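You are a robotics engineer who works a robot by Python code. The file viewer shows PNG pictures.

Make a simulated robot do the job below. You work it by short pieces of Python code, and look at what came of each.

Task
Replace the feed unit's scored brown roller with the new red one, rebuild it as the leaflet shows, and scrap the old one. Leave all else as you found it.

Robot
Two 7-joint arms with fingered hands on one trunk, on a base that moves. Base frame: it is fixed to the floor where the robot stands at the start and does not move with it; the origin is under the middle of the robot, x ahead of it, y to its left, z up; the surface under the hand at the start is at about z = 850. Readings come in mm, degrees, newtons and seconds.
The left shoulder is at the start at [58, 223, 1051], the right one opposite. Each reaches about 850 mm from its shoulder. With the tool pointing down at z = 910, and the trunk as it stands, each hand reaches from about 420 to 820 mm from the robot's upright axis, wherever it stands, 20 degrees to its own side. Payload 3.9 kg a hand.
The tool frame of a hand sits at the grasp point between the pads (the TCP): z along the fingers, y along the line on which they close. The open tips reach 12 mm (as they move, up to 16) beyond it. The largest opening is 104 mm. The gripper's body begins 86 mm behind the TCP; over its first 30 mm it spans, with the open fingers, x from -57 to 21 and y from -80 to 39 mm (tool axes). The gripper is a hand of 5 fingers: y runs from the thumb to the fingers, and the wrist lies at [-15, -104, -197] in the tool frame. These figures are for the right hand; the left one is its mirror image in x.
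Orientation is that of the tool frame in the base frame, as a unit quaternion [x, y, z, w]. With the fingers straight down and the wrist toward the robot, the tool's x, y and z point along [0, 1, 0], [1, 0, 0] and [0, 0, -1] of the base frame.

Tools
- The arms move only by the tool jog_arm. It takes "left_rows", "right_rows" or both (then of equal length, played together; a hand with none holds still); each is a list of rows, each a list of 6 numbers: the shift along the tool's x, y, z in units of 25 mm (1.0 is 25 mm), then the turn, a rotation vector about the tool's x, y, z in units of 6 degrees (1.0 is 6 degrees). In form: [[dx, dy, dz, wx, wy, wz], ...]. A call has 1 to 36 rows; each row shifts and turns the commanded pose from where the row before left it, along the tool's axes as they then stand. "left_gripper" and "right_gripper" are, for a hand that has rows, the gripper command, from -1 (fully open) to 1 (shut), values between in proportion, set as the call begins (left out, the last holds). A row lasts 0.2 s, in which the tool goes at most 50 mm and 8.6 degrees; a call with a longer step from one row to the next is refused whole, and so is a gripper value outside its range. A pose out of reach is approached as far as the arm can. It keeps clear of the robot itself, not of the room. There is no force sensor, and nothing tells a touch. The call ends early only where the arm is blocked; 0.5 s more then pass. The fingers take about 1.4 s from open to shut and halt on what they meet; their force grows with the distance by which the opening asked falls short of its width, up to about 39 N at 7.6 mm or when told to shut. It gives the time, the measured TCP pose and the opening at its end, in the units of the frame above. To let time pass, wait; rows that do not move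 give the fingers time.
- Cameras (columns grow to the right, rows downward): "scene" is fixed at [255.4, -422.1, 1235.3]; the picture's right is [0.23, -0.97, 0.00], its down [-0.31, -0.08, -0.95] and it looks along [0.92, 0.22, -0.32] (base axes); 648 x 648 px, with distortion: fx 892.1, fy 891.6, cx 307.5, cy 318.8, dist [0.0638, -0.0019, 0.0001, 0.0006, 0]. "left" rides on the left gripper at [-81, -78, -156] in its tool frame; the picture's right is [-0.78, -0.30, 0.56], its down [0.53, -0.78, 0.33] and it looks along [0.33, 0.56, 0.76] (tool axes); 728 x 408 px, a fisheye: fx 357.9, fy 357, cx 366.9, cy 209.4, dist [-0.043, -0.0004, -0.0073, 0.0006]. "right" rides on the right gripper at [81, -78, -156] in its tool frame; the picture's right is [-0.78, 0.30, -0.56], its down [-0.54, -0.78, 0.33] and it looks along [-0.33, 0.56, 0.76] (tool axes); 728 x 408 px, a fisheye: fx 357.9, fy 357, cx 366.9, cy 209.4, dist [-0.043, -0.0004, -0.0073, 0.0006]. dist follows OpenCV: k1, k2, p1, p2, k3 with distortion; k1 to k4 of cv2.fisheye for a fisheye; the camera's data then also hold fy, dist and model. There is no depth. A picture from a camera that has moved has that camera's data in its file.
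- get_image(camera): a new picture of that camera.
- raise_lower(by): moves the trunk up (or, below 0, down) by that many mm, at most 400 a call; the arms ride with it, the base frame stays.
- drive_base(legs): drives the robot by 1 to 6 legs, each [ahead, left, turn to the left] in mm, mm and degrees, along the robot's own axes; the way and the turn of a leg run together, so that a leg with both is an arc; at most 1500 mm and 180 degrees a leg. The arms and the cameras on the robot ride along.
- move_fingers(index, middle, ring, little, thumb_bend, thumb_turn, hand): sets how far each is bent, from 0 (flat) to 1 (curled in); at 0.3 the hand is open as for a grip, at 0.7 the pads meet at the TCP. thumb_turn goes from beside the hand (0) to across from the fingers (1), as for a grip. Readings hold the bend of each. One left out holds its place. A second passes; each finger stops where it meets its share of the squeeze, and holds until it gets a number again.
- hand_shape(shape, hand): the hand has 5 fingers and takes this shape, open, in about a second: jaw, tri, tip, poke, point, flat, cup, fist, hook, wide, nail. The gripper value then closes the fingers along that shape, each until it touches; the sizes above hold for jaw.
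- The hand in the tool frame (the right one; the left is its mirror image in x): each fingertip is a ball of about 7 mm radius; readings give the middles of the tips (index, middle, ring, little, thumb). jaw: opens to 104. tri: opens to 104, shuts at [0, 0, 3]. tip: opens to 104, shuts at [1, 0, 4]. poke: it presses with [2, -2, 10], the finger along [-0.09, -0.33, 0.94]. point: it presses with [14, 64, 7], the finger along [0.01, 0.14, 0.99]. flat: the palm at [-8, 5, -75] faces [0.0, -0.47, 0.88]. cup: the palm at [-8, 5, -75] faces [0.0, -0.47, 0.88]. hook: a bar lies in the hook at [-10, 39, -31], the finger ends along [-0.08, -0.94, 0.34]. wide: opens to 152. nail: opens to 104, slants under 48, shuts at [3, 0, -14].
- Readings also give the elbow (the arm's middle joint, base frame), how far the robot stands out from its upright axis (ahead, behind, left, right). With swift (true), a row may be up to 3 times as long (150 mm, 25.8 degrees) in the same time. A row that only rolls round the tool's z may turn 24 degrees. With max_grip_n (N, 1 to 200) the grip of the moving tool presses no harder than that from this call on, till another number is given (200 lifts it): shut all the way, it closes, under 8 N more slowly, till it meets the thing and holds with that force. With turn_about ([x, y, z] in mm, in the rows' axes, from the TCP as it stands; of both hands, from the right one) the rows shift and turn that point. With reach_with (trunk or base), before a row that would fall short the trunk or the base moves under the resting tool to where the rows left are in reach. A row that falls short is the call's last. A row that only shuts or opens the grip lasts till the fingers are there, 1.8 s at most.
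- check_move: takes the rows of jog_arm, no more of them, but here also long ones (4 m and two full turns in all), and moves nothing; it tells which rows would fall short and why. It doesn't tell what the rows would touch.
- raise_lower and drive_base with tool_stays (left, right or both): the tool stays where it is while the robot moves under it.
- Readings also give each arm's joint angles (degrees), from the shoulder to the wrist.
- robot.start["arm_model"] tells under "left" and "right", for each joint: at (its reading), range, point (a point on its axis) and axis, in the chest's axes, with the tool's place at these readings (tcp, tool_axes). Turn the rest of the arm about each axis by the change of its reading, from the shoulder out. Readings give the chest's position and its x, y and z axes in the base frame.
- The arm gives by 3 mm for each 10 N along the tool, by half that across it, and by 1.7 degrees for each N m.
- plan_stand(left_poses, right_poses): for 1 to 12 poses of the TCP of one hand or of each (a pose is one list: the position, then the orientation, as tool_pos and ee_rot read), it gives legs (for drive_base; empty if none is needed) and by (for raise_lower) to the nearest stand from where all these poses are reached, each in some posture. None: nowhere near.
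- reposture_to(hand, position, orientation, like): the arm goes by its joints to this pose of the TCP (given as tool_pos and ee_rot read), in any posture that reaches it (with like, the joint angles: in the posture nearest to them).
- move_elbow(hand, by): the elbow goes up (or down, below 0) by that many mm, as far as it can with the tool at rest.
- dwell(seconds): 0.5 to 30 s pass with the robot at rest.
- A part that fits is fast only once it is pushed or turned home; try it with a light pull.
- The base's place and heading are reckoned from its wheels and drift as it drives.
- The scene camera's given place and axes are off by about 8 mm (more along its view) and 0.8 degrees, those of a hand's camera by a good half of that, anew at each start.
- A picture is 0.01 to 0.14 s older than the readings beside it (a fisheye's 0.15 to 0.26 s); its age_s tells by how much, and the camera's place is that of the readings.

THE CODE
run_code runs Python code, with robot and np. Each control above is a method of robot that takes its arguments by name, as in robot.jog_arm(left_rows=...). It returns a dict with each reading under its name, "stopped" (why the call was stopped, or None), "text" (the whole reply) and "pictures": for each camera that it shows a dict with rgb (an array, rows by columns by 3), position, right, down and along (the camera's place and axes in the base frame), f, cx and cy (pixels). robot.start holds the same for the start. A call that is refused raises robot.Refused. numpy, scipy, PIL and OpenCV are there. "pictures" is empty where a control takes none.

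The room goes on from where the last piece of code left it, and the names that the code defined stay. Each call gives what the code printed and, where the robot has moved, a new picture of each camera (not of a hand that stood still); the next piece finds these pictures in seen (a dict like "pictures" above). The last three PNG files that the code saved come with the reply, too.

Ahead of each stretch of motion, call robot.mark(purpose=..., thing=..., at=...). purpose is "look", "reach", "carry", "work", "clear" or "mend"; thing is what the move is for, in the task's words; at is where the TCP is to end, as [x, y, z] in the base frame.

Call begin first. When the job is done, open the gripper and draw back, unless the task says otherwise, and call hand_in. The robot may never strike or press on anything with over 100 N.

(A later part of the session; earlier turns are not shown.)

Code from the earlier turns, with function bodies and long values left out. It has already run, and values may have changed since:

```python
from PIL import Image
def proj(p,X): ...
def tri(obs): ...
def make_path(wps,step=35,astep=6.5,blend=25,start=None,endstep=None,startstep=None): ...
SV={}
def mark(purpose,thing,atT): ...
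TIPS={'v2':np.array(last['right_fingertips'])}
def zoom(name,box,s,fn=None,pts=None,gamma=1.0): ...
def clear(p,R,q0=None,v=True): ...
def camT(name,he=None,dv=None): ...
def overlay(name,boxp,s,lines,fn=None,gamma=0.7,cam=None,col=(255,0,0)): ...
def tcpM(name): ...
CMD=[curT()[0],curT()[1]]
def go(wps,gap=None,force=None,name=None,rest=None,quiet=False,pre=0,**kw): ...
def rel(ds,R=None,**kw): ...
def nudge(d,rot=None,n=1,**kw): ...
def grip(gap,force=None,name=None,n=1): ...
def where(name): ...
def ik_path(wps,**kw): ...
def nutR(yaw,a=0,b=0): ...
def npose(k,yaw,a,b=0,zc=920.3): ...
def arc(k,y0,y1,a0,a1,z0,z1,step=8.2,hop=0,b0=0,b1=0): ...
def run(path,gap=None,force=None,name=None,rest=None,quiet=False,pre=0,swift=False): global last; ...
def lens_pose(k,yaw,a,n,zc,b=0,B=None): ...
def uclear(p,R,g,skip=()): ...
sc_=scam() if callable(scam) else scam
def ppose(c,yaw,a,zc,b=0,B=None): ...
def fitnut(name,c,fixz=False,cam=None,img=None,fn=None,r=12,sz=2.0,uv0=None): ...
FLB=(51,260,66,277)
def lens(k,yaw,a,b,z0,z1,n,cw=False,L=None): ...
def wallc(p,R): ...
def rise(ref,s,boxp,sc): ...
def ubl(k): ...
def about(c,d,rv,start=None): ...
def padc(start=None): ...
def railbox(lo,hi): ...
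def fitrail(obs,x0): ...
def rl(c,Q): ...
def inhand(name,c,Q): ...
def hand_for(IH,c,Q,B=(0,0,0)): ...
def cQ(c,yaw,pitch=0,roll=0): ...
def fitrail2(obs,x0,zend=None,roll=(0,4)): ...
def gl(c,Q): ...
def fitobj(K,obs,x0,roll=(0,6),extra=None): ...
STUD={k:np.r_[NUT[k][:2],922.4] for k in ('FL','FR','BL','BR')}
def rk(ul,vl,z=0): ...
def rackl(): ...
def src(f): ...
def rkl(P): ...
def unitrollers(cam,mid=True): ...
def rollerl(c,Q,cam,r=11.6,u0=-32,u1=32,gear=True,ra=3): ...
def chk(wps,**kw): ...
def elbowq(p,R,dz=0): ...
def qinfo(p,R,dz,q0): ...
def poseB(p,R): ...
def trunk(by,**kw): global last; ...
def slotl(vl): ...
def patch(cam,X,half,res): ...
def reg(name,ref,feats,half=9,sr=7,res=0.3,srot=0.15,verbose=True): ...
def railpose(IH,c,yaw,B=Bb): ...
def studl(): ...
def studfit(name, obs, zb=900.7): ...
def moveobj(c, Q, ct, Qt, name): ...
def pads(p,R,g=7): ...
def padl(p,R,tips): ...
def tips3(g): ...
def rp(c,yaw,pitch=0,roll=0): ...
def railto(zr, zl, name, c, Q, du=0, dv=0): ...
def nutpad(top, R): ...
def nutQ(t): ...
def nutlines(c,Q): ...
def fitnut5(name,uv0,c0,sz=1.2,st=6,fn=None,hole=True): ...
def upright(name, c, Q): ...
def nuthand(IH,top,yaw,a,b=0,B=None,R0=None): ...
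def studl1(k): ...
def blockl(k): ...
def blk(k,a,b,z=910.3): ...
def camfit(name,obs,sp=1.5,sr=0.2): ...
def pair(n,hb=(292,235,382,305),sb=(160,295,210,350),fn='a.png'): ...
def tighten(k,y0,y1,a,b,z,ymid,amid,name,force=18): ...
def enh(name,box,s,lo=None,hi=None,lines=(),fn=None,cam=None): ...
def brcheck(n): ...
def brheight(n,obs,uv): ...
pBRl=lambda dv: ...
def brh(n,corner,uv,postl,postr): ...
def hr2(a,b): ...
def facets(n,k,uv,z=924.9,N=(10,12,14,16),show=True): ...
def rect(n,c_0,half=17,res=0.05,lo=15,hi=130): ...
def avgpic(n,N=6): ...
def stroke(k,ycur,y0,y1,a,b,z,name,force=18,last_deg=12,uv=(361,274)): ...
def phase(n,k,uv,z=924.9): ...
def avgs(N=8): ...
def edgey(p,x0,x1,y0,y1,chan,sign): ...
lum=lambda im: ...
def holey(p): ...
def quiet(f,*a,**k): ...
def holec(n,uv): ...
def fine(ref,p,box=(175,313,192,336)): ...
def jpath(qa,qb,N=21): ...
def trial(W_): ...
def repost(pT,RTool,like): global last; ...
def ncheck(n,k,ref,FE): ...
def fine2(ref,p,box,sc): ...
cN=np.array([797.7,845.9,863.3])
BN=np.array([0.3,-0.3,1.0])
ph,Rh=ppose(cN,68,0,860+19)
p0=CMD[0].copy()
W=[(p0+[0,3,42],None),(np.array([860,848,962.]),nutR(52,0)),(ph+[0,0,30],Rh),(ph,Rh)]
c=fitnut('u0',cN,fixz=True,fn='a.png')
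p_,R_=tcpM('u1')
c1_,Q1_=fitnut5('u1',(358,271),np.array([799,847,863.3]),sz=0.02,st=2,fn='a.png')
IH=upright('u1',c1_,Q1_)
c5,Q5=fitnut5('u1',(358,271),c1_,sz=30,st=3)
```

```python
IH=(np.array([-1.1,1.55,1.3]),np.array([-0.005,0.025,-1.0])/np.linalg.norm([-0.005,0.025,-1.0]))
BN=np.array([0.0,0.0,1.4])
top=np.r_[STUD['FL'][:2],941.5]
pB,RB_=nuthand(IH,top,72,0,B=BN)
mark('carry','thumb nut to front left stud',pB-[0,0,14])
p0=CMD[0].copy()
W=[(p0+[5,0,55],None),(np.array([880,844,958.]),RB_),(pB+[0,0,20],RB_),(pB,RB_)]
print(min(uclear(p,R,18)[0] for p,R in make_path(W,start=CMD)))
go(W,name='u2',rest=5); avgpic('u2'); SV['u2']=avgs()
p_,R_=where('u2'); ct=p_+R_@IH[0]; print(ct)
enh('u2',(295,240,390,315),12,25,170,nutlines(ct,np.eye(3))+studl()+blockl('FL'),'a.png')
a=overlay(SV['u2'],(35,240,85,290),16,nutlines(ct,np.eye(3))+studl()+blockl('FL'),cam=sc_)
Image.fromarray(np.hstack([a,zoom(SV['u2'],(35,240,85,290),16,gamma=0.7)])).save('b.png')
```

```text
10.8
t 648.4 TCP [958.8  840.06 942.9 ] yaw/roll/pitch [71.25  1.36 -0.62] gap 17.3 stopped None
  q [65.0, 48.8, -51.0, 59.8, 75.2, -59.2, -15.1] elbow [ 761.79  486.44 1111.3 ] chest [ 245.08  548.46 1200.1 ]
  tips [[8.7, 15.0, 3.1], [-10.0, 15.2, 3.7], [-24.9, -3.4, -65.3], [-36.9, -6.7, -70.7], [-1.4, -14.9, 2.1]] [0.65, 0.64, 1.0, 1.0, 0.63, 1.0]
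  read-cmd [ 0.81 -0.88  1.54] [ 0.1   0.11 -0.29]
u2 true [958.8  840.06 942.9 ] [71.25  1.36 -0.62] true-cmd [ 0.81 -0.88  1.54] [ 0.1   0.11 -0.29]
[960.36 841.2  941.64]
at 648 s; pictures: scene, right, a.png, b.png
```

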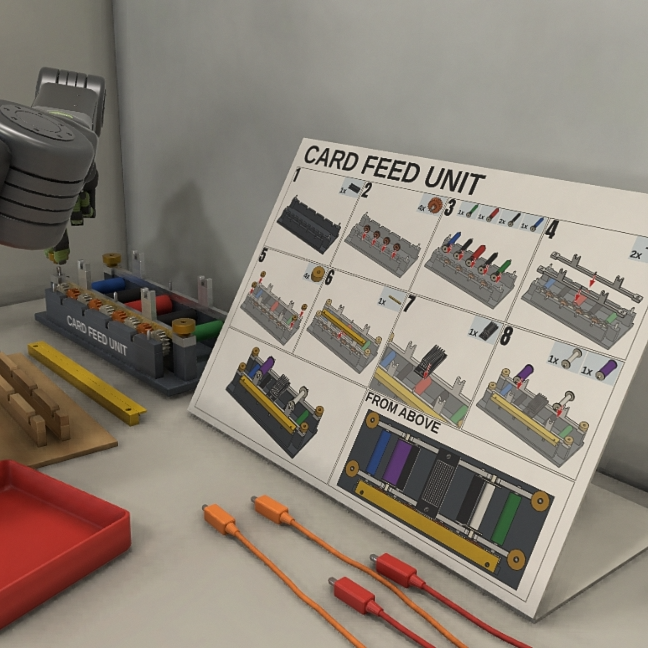

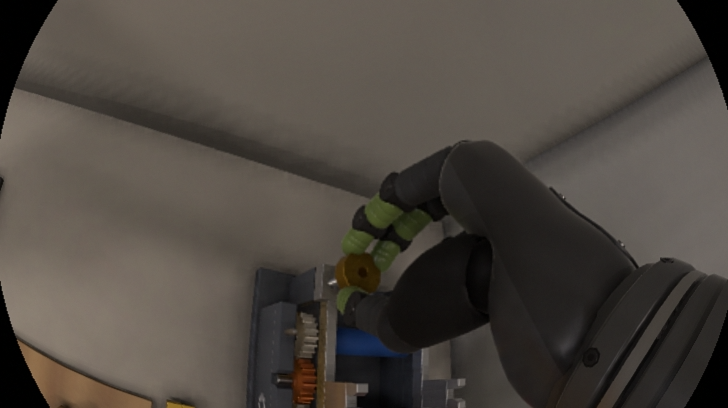

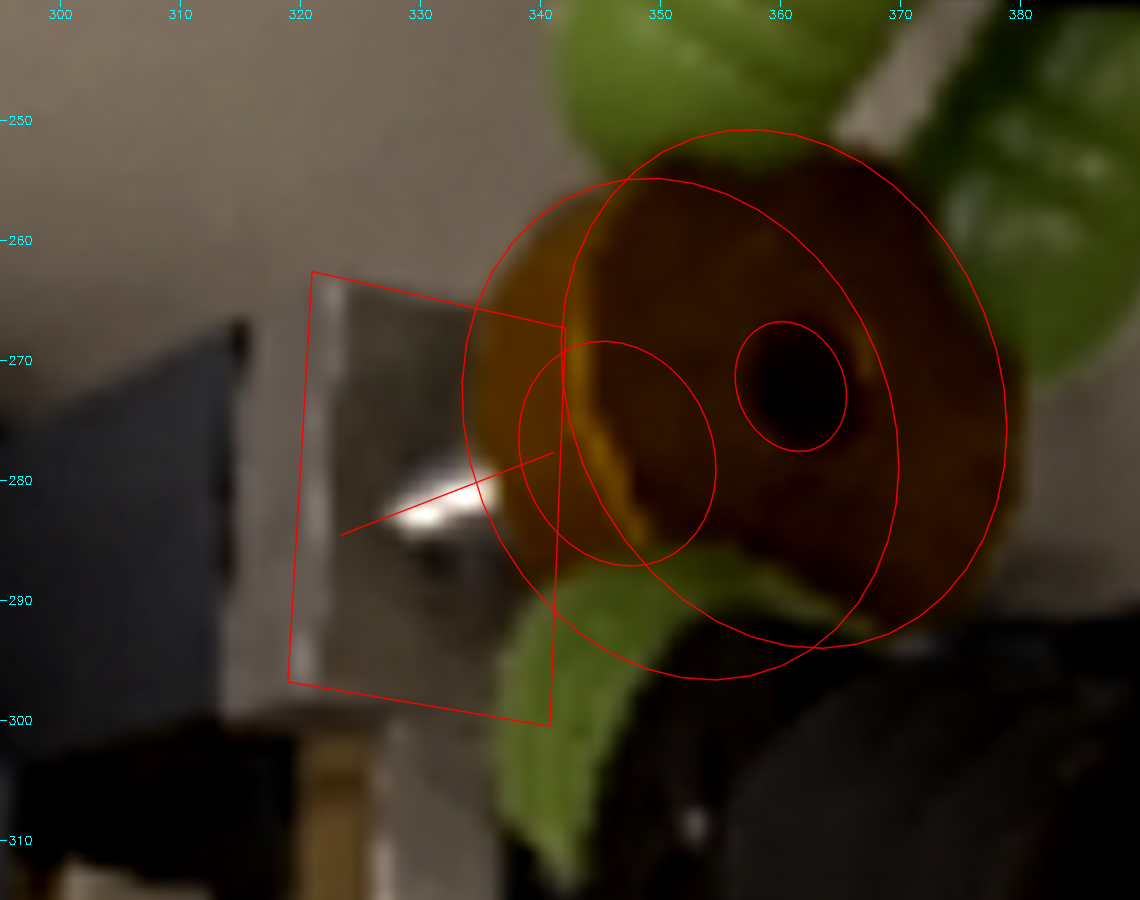

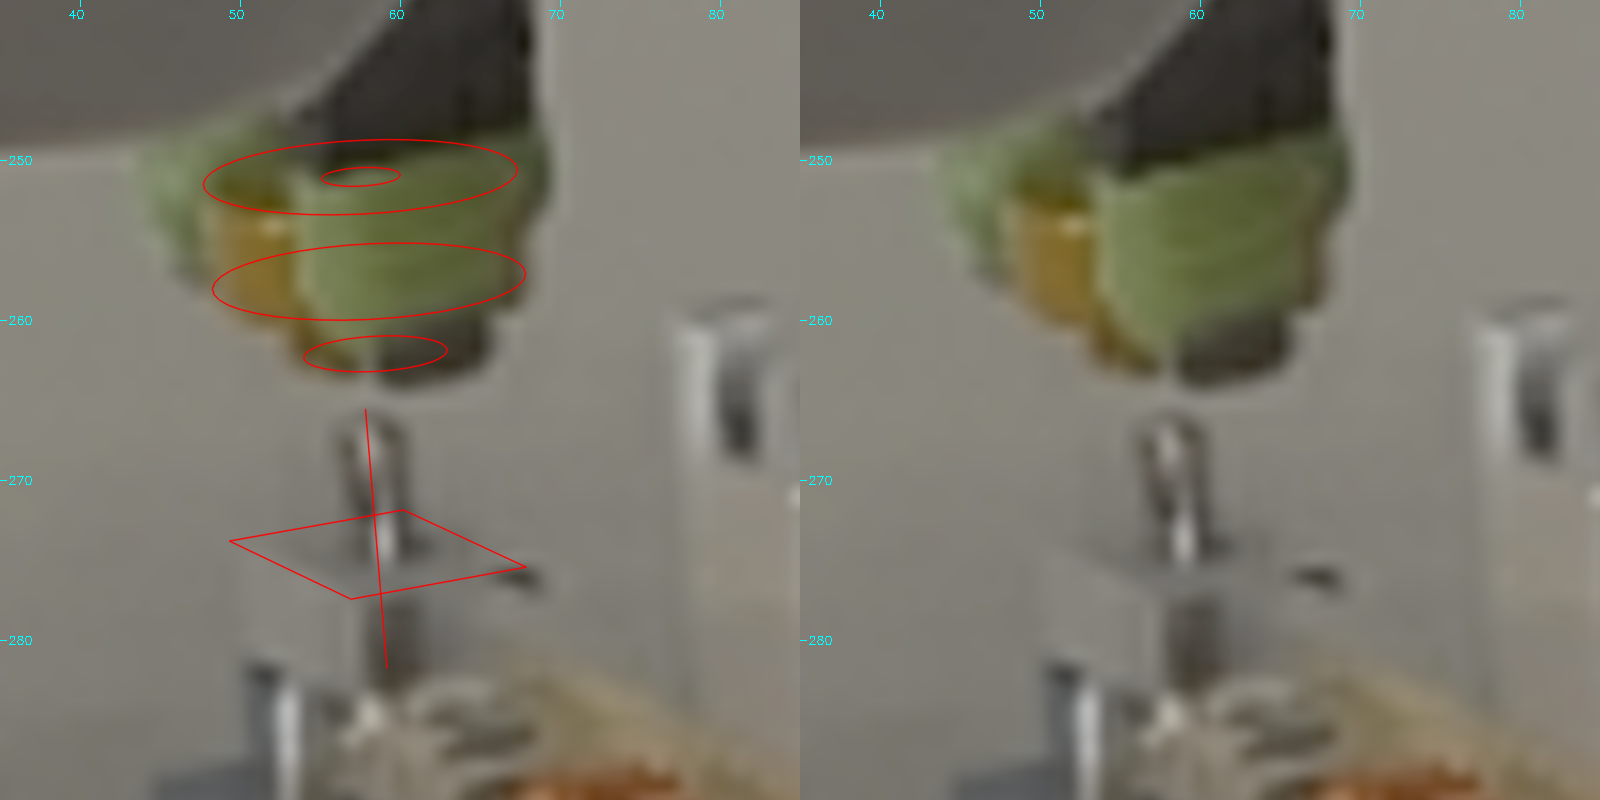

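```python
camfit('u2',[(blk('FL',-7.5,10.7),(322.6,263.1)),(blk('FL',-7.5,-10.7),(320.5,297.7))])
c1_,Q1_=fitnut5('u2',(362.2,272.3),ct,sz=0.02,st=4); uh=proj(camT('u2'),c1_)[0]
X,res=tri([(camT('u2'),*uh),(sc_,57.15,251.2)]); print(X,res); p_,R_=where('u2'); print(R_.T@(X-p_))
IH=(R_.T@(X-p_),IH[1]); d=STUD['FL'][:2]-X[:2]+[0,0.3]; print(d)
FE_FL=[(321,264,910.3),(320,297,910.3),(257,269,857),(280,302,892),(283,380,895),(306,368,908),(364,389,943.5),(459,384,943.5),(174,402,862),(420,350,905)]
nudge((d[0],d[1],-(X[2]-14.6-924.0)),n=2,name='u3',rest=3)
ncheck('u3','FL','u2',FE_FL)
Image.fromarray(np.hstack([zoom(SV['u3'],(40,243,80,288),16,gamma=0.7),enh('u3',(300,240,390,312),10,25,170,blockl('FL'))])).save('a.png')
```

```text
dv [-0.59  0.36 -0.51  0.01  0.05  0.02] [-0.1  0.2  0.  -0.2]
u2 nut top [960.19 841.59 941.64] tilt about u,v [-3.7  4.4] n 49 mad 0.1 hole 1.01
[960.19 841.68 941.42] [array([-0.2, -0.1]), array([ 0.1, -0.1])]
u2 true [958.06 840.48 942.31] [71.27  1.37 -0.57] true-cmd [ 0.07 -0.46  0.96] [ 0.1   0.16 -0.27]
[-1.63  1.8   0.95]
[-0.65  0.71]
t 649.5 TCP [958.34 841.07 939.4 ] yaw/roll/pitch [71.25  1.36 -0.62] gap 17.3 stopped None
  q [64.8, 48.5, -51.1, 59.5, 75.1, -58.9, -15.2] elbow [ 763.33  487.03 1108.2 ] chest [ 245.08  548.46 1200.1 ]
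  tips [[8.7, 15.0, 3.1], [-10.0, 15.2, 3.7], [-24.9, -3.4, -65.3], [-36.9, -6.7, -70.7], [-1.4, -14.9, 2.1]] [0.65, 0.64, 1.0, 1.0, 0.63, 1.0]
  read-cmd [ 1.   -0.58  0.86] [ 0.1   0.11 -0.29]
u3 true [957.87 841.47 939.06] [71.27  1.4  -0.58] true-cmd [ 0.53 -0.19  0.52] [ 0.13  0.15 -0.27]
top [960.12 842.69 938.16] bottom [959.24 841.81 923.62] top to stud [-0.58 -0.6 ] bottom to stud [0.3  0.28] in hand [-1.73  1.85  0.95]
at 650 s; pictures: scene, right, a.png
```

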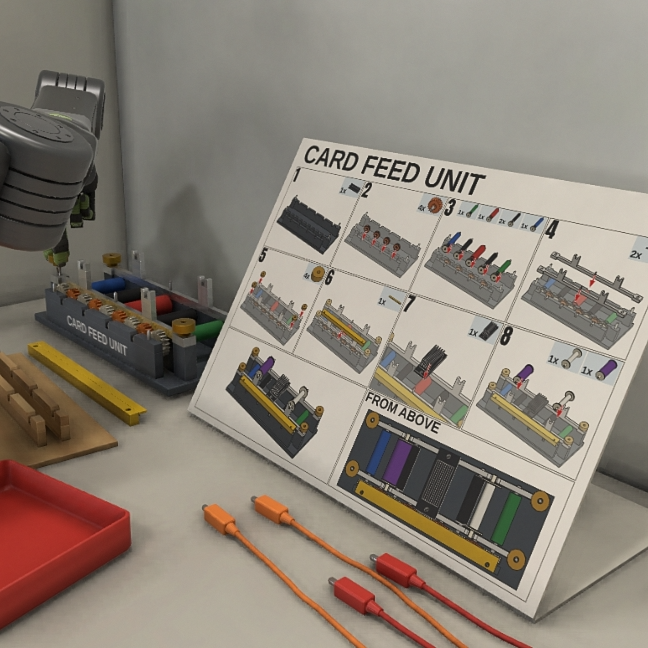

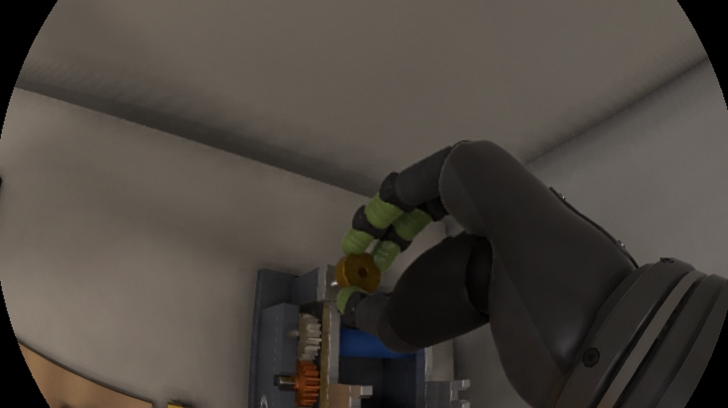

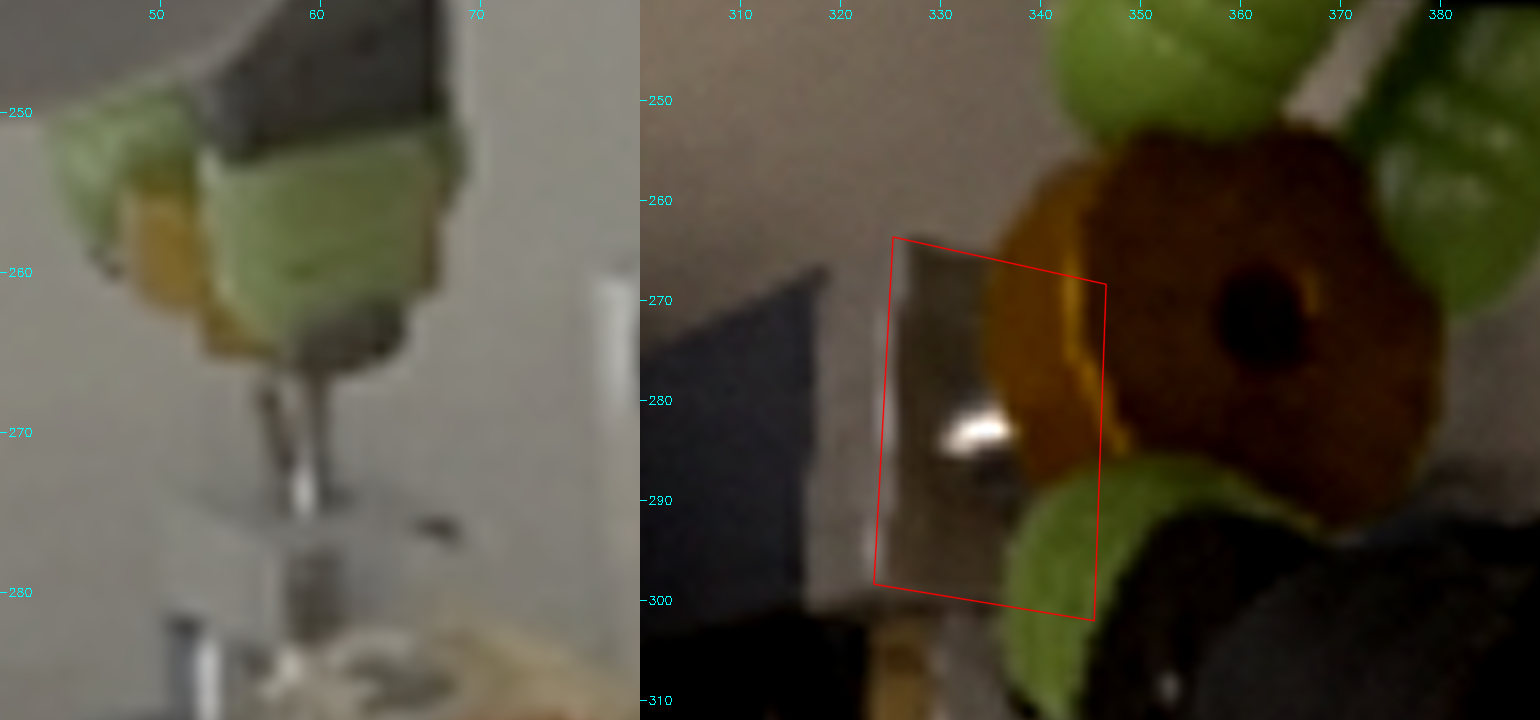

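```python
run([(CMD[0]+np.array(d),CMD[1]) for d in ((-0.1,-0.2,-1.2),(-0.1,-0.2,-3.3),(-0.1,-0.2,-5.5))],name='u4',rest=2)
ncheck('u4','FL','u2',FE_FL)
Image.fromarray(np.hstack([zoom(SV['u4'],(40,243,80,288),16,gamma=0.7),enh('u4',(300,240,390,312),10,25,170,blockl('FL'))])).save('a.png')
```

```text
t 650.6 TCP [957.74 840.54 933.6 ] yaw/roll/pitch [71.25  1.36 -0.62] gap 17.4 stopped None
  q [64.2, 48.4, -51.1, 59.4, 75.0, -58.3, -15.2] elbow [ 758.23  487.   1108.6 ] chest [ 245.05  548.32 1200.1 ]
  tips [[7.8, 15.0, 3.0], [-10.0, 15.2, 3.7], [-24.9, -3.4, -65.3], [-36.9, -6.7, -70.7], [-1.4, -14.9, 2.1]] [0.65, 0.64, 1.0, 1.0, 0.63, 1.0]
  read-cmd [ 0.5  -0.92  0.56] [ 0.1   0.11 -0.29]
u4 true [957.05 841.53 933.56] [71.34  1.41 -0.54] true-cmd [-0.19  0.07  0.52] [ 0.14  0.19 -0.2 ]
top [959.44 842.58 932.66] bottom [958.56 841.79 918.11] top to stud [ 0.1  -0.49] bottom to stud [0.98 0.3 ] in hand [-1.92  1.74  0.95]
at 651 s; pictures: scene, right, a.png
```

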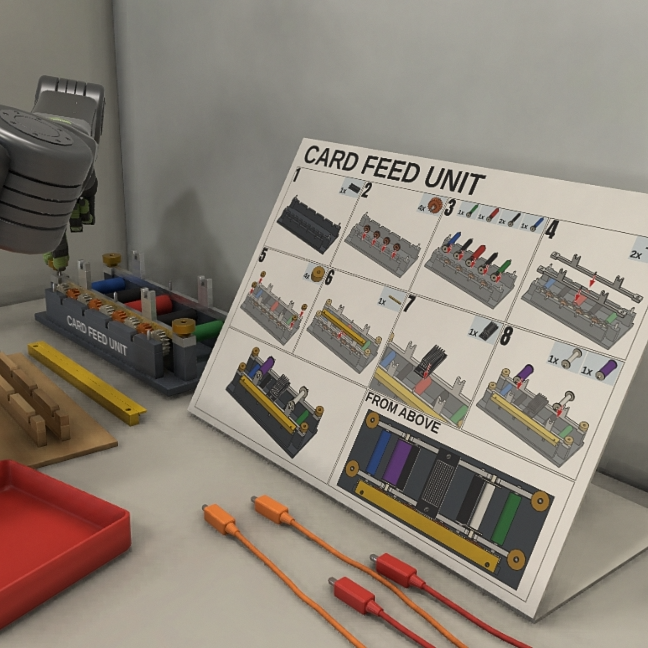

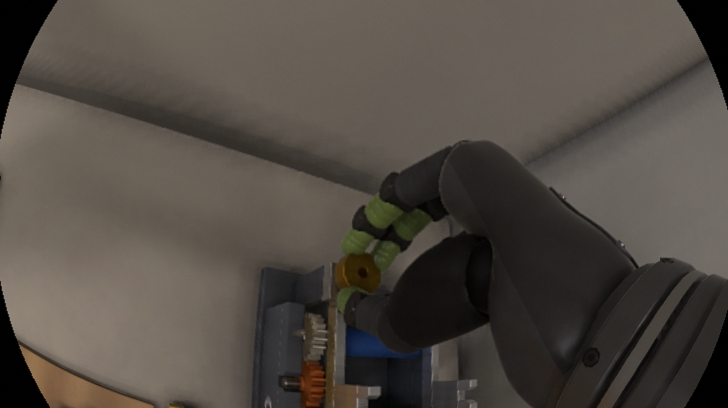

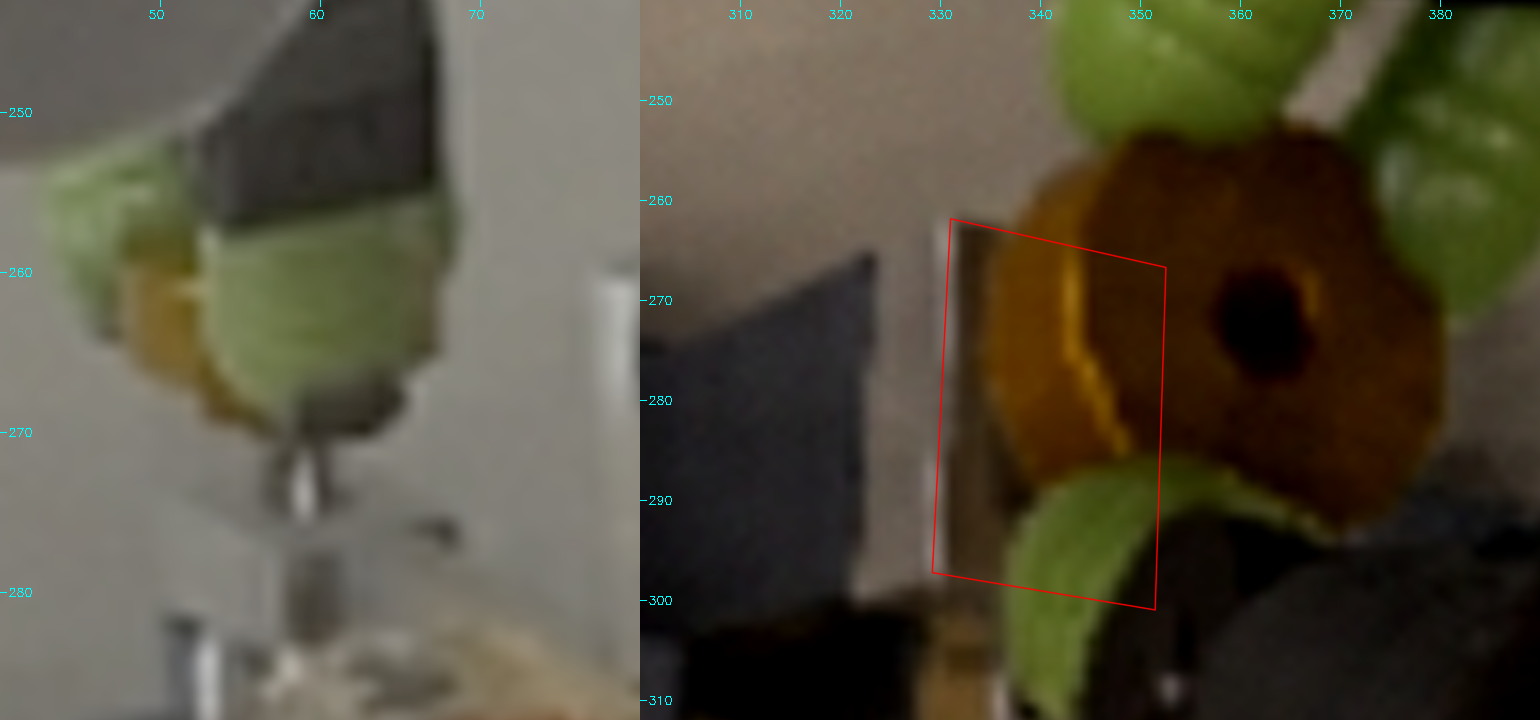

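```python
mark('work','thumb nut on front left stud: screw down',npose('FL',55,0,2,920.5)[0])
p0,R0=CMD[0].copy(),CMD[1].copy()
P=[(p0+[0.2,-0.1,-z],R0) for z in (2,4.2,6.0)]
ax=np.array([959.6,842.3,925.]); s_=np.r_[0.5,np.ones(5),0.5].cumsum(); s_/=s_[-1]
P+=[about(ax,(0,0,-0.3*t),(0,0,-45*t),start=P[2]) for t in s_]
run(P,name='u5',rest=2); SV['u5']=avgs(4)
Image.fromarray(np.hstack([zoom(SV['u5'],(40,243,80,288),16,gamma=0.7),enh('u5',(300,240,390,312),10,25,170,blockl('FL'))])).save('a.png')
print(rise('f0',SV['u5'],FLB,0.75))
```

```text
t 653.3 TCP [958.52 841.69 928.6 ] yaw/roll/pitch [26.29  0.57 -1.45] gap 16.1 stopped None
  q [64.9, 46.2, -57.4, 70.5, 39.8, -69.7, 50.2] elbow [ 756.96  498.43 1101.6 ] chest [ 244.63  547.53 1199.4 ]
  tips [[9.3, 13.1, 3.1], [-8.8, 14.6, 2.9], [-24.9, -3.4, -65.3], [-36.9, -6.7, -70.7], [-2.0, -16.6, 2.5]] [0.66, 0.65, 1.0, 1.0, 0.62, 1.0]
  read-cmd [ 1.11 -1.47  1.86] [ 0.2  -0.04 -0.25]
3.9066666666666667
at 653 s; pictures: scene, right, a.png
```

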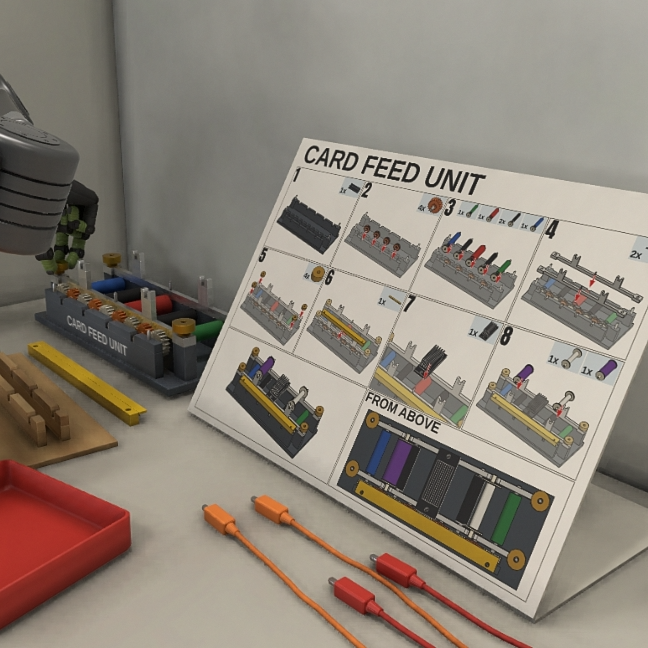

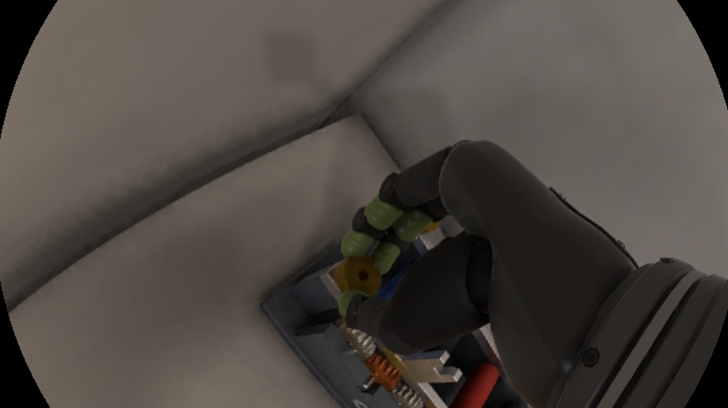

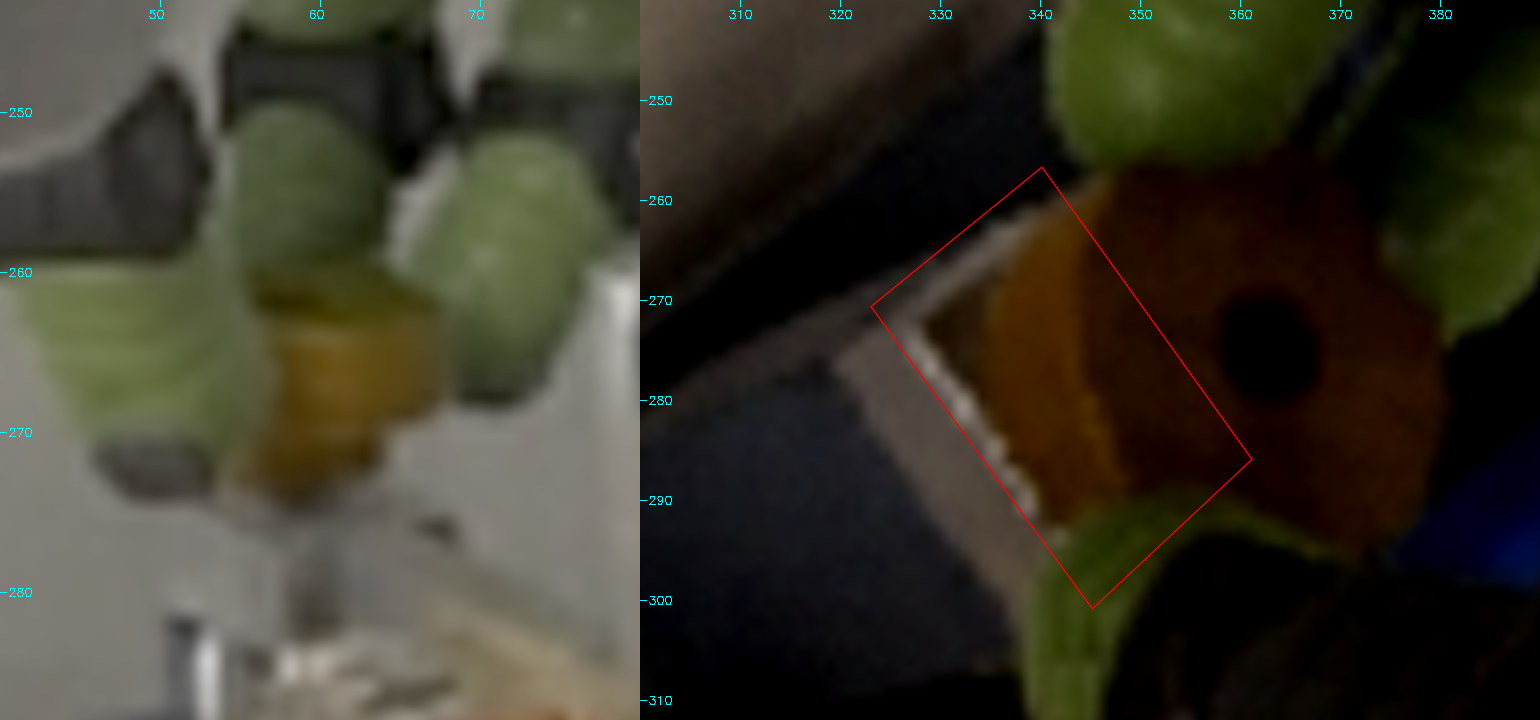

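```python
BN=np.array([0.1,0.0,0.8])
grip(29,n=1)
P=[lens_pose('FL',y,0,(0,yy),923.5,b_) for y,yy,b_ in ((33,1,-0.5),(40.5,1.5,0.7),(47,4,1.7))]+lens('FL',50,0,2,923.5,922.4,3,cw=True)[2:]
print(min(uclear(p+BN,R,29,skip=('studFL',))[:2] for p,R in P))
run(P,name='u6',rest=2); r6=rise('f0',SV['u6'],FLB,0.75); print(r6)
if 1.0<r6<2.9:
    run(lens('FL',50,0,2,922.2,921.1,3,cw=True),name='u7',rest=2); print(rise('f0',SV['u7'],FLB,0.75))
Image.fromarray(np.hstack([zoom(SV[n],(42,248,77,288),16,gamma=0.7) for n in ('u6','u7','f0') if n in SV])).save('a.png')
```

```text
t 654.6 TCP [960.56 843.48 928.7 ] yaw/roll/pitch [26.46  0.47 -1.42] gap 29.2 stopped None
  q [64.9, 46.1, -57.4, 70.4, 39.8, -69.5, 50.0] elbow [ 757.82  500.87 1103.2 ] chest [ 245.76  549.06 1199.  ]
  tips [[8.8, 20.2, 3.5], [-9.3, 22.0, 3.7], [-25.0, -6.8, -57.2], [-36.3, -8.2, -62.4], [-0.8, -22.4, 3.2]] [0.59, 0.59, 0.96, 0.97, 0.59, 1.0]
  read-cmd [3.16 0.32 1.96] [ 0.08 -0.01 -0.09]
(np.float64(5.6), 'gears')
t 662.0 TCP [947.82 854.22 928.6 ] yaw/roll/pitch [49.42 -1.54  1.34] gap 27.7 stopped None
  q [66.2, 46.1, -56.2, 64.7, 56.9, -62.4, 19.6] elbow [ 761.88  505.89 1104.2 ] chest [ 245.82  548.97 1198.7 ]
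  tips [[8.8, 19.8, 4.1], [-8.6, 21.8, 4.0], [-25.6, -6.8, -55.3], [-35.5, -9.0, -61.6], [0.9, -22.0, 3.1]] [0.59, 0.59, 0.95, 0.96, 0.59, 1.0]
  read-cmd [-0.1  -0.57  1.38] [-0.02  0.04 -0.11]
1.9733333333333334
t 669.4 TCP [947.88 855.36 927.1 ] yaw/roll/pitch [49.42 -1.54  1.34] gap 27.4 stopped None
  q [66.2, 46.4, -56.7, 64.9, 57.1, -62.2, 19.8] elbow [ 759.36  500.23 1106.9 ] chest [ 245.78  549.2  1198.9 ]
  tips [[8.9, 21.1, 4.2], [-8.6, 21.8, 4.0], [-25.6, -6.8, -55.3], [-35.5, -9.0, -61.6], [0.3, -21.6, 3.0]] [0.59, 0.59, 0.95, 0.96, 0.6, 1.0]
  read-cmd [-0.05  0.57  1.18] [-0.02  0.04 -0.11]
0.9733333333333333
at 669 s; pictures: scene, right, a.png
```

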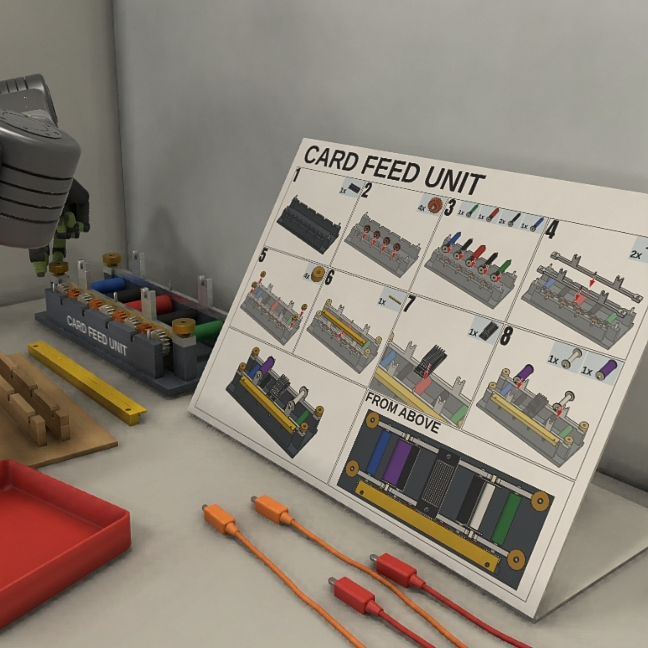

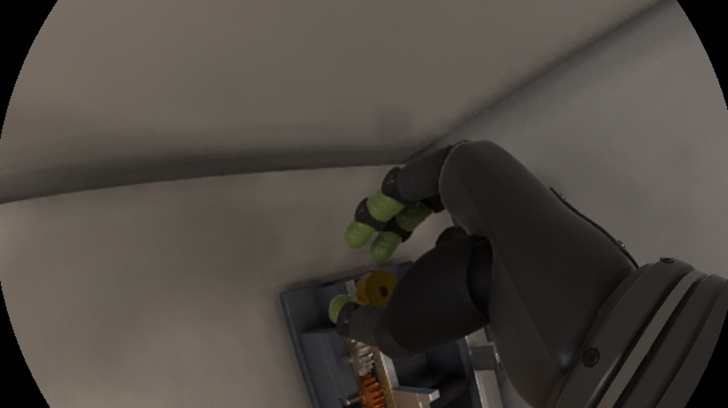

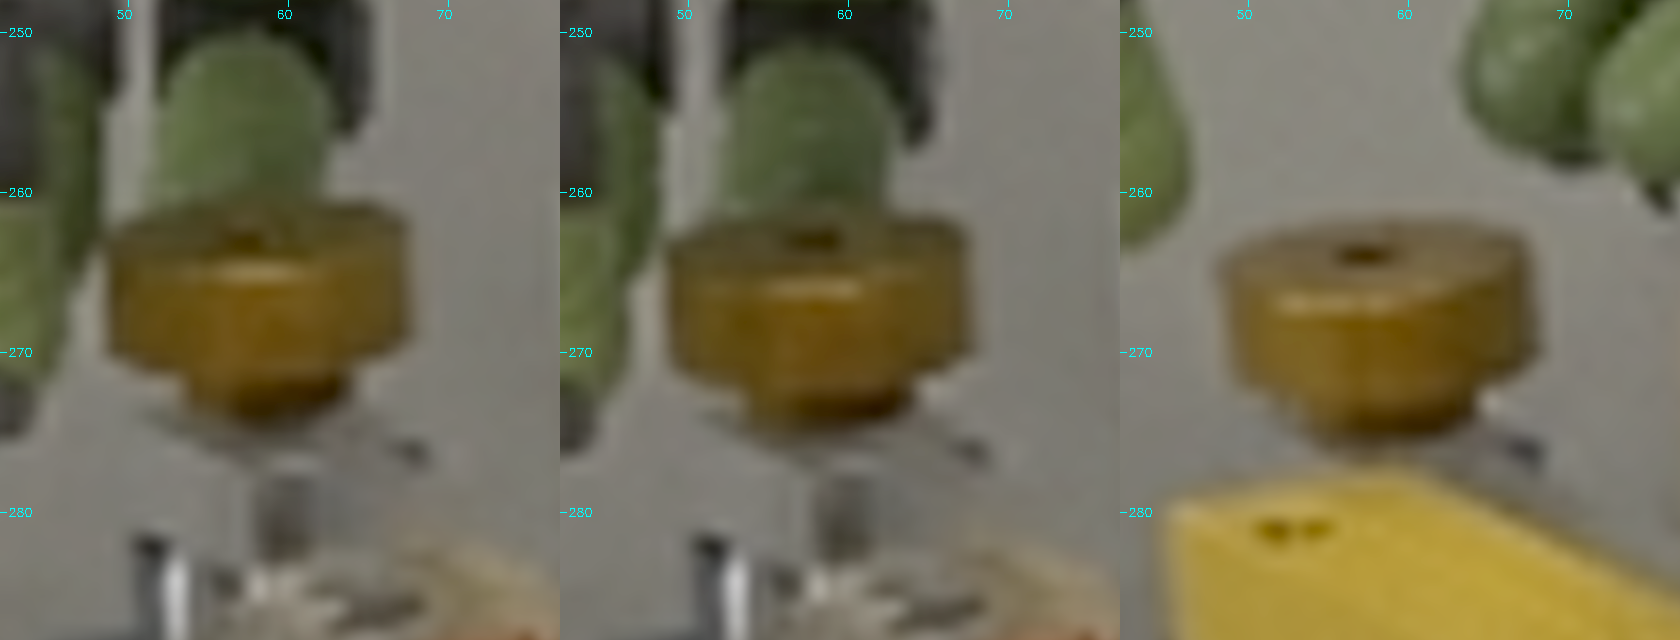

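```python
run(lens('FL',50,0,2,921.0,920.4,3,cw=True),name='u8',rest=2); SV['u8']=avgs(6); print(rise('f0',SV['u8'],FLB,0.75))
Image.fromarray(np.hstack([zoom(SV[n],(42,248,77,288),16,gamma=0.7) for n in ('u7','u8','f0') if n in SV])).save('a.png')
```

```text
t 676.7 TCP [949.62 855.84 927.1 ] yaw/roll/pitch [49.42 -1.54  1.34] gap 29.3 stopped None
  q [66.7, 46.1, -57.2, 64.1, 57.4, -61.9, 19.5] elbow [ 761.17  503.93 1108.4 ] chest [ 245.78  549.2  1199.  ]
  tips [[9.0, 21.5, 4.4], [-8.7, 22.3, 4.0], [-25.6, -6.8, -55.3], [-35.5, -9.0, -61.6], [0.6, -21.4, 3.5]] [0.59, 0.59, 0.95, 0.96, 0.59, 1.0]
  read-cmd [1.69 1.05 1.88] [-0.02  0.04 -0.11]
0.17333333333333334
at 677 s; pictures: scene, a.png
```

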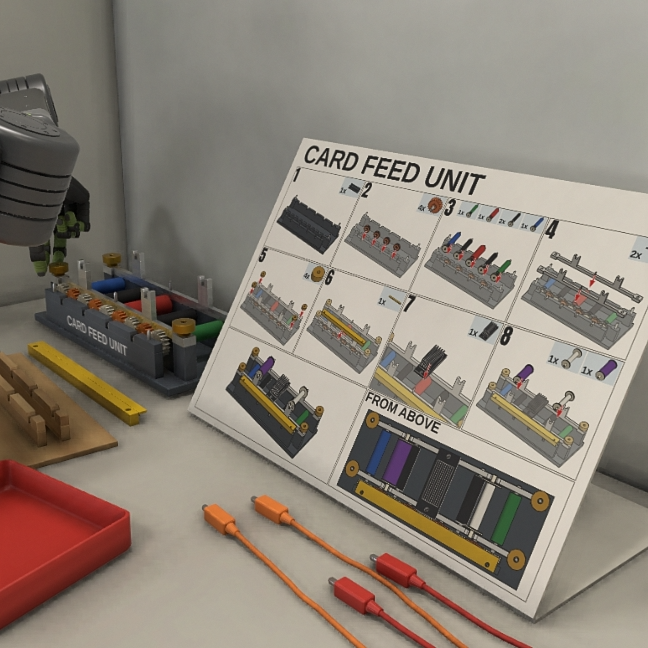

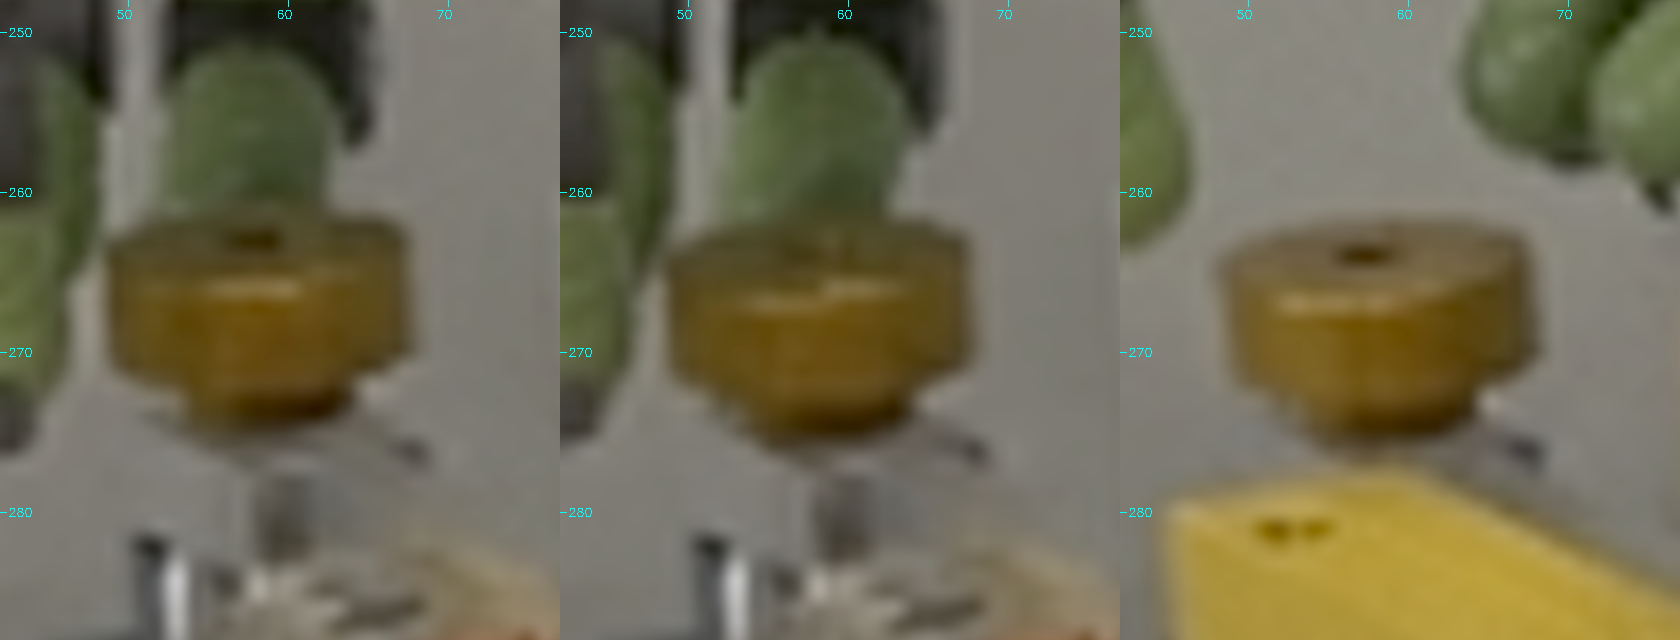

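```python
BN=np.array([0.4,0.0,1.0])
tighten('FL',90,10,0,2,920.5,50,0,'u9')
mark('clear','thumb nut on front left stud',CMD[0]+[0,0,40])
grip(33,n=1,name='u10'); SV['u10']=avgs(8); avgpic('u10')
phase('u9a','FL',(360,272)); phase('u10','FL',None)
print(rise('f0',SV['u10'],FLB,0.75),fine2('f0',SV['u10'],(51,259,66,274),0.75))
Image.fromarray(np.hstack([zoom(SV[n],(42,248,77,288),16,gamma=0.7) for n in ('u8','u10','f0')])).save('a.png')
```

```text
closed 15.5 [[9.0, 14.5, 3.7], [-9.1, 15.2, 3.9], [1.1, -17.0, 3.3]] [-0.05  1.98  1.88] [-0.02  0.31 -0.29]
turned 16.5 [[9.0, 14.5, 3.7], [-8.6, 15.7, 2.7], [-0.1, -16.0, 3.0]] [ 0.35 -1.16  2.18] [ 0.22 -0.18  0.18] twist 0.48
t 684.0 TCP [958.18 842.18 926.9 ] yaw/roll/pitch [ 9.32 -0.12  1.79] gap 33.0 stopped None
  q [68.9, 41.8, -61.1, 65.0, 37.7, -78.9, 65.2] elbow [ 757.02  531.03 1110.6 ] chest [ 245.73  549.28 1199.  ]
  tips [[8.5, 25.1, 3.9], [-8.4, 23.6, 4.8], [-25.0, -7.7, -57.5], [-35.9, -9.0, -62.8], [-0.3, -25.3, 2.6]] [0.57, 0.57, 0.96, 0.97, 0.57, 1.0]
  read-cmd [-0.57  0.16  2.08] [ 0.21 -0.18 -0.23]
u9a hand yaw 89 vertex phase 16.3 amp 0.18 res 0.11 [(0, 34), (150, 248)]
u10 hand yaw 9 vertex phase 0.7 amp 0.10 res 0.10 [(0, 34), (134, 186)]
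0.49333333333333335 [0.53 0.53 0.53]
at 684 s; pictures: scene, right, b.png, a.png
```

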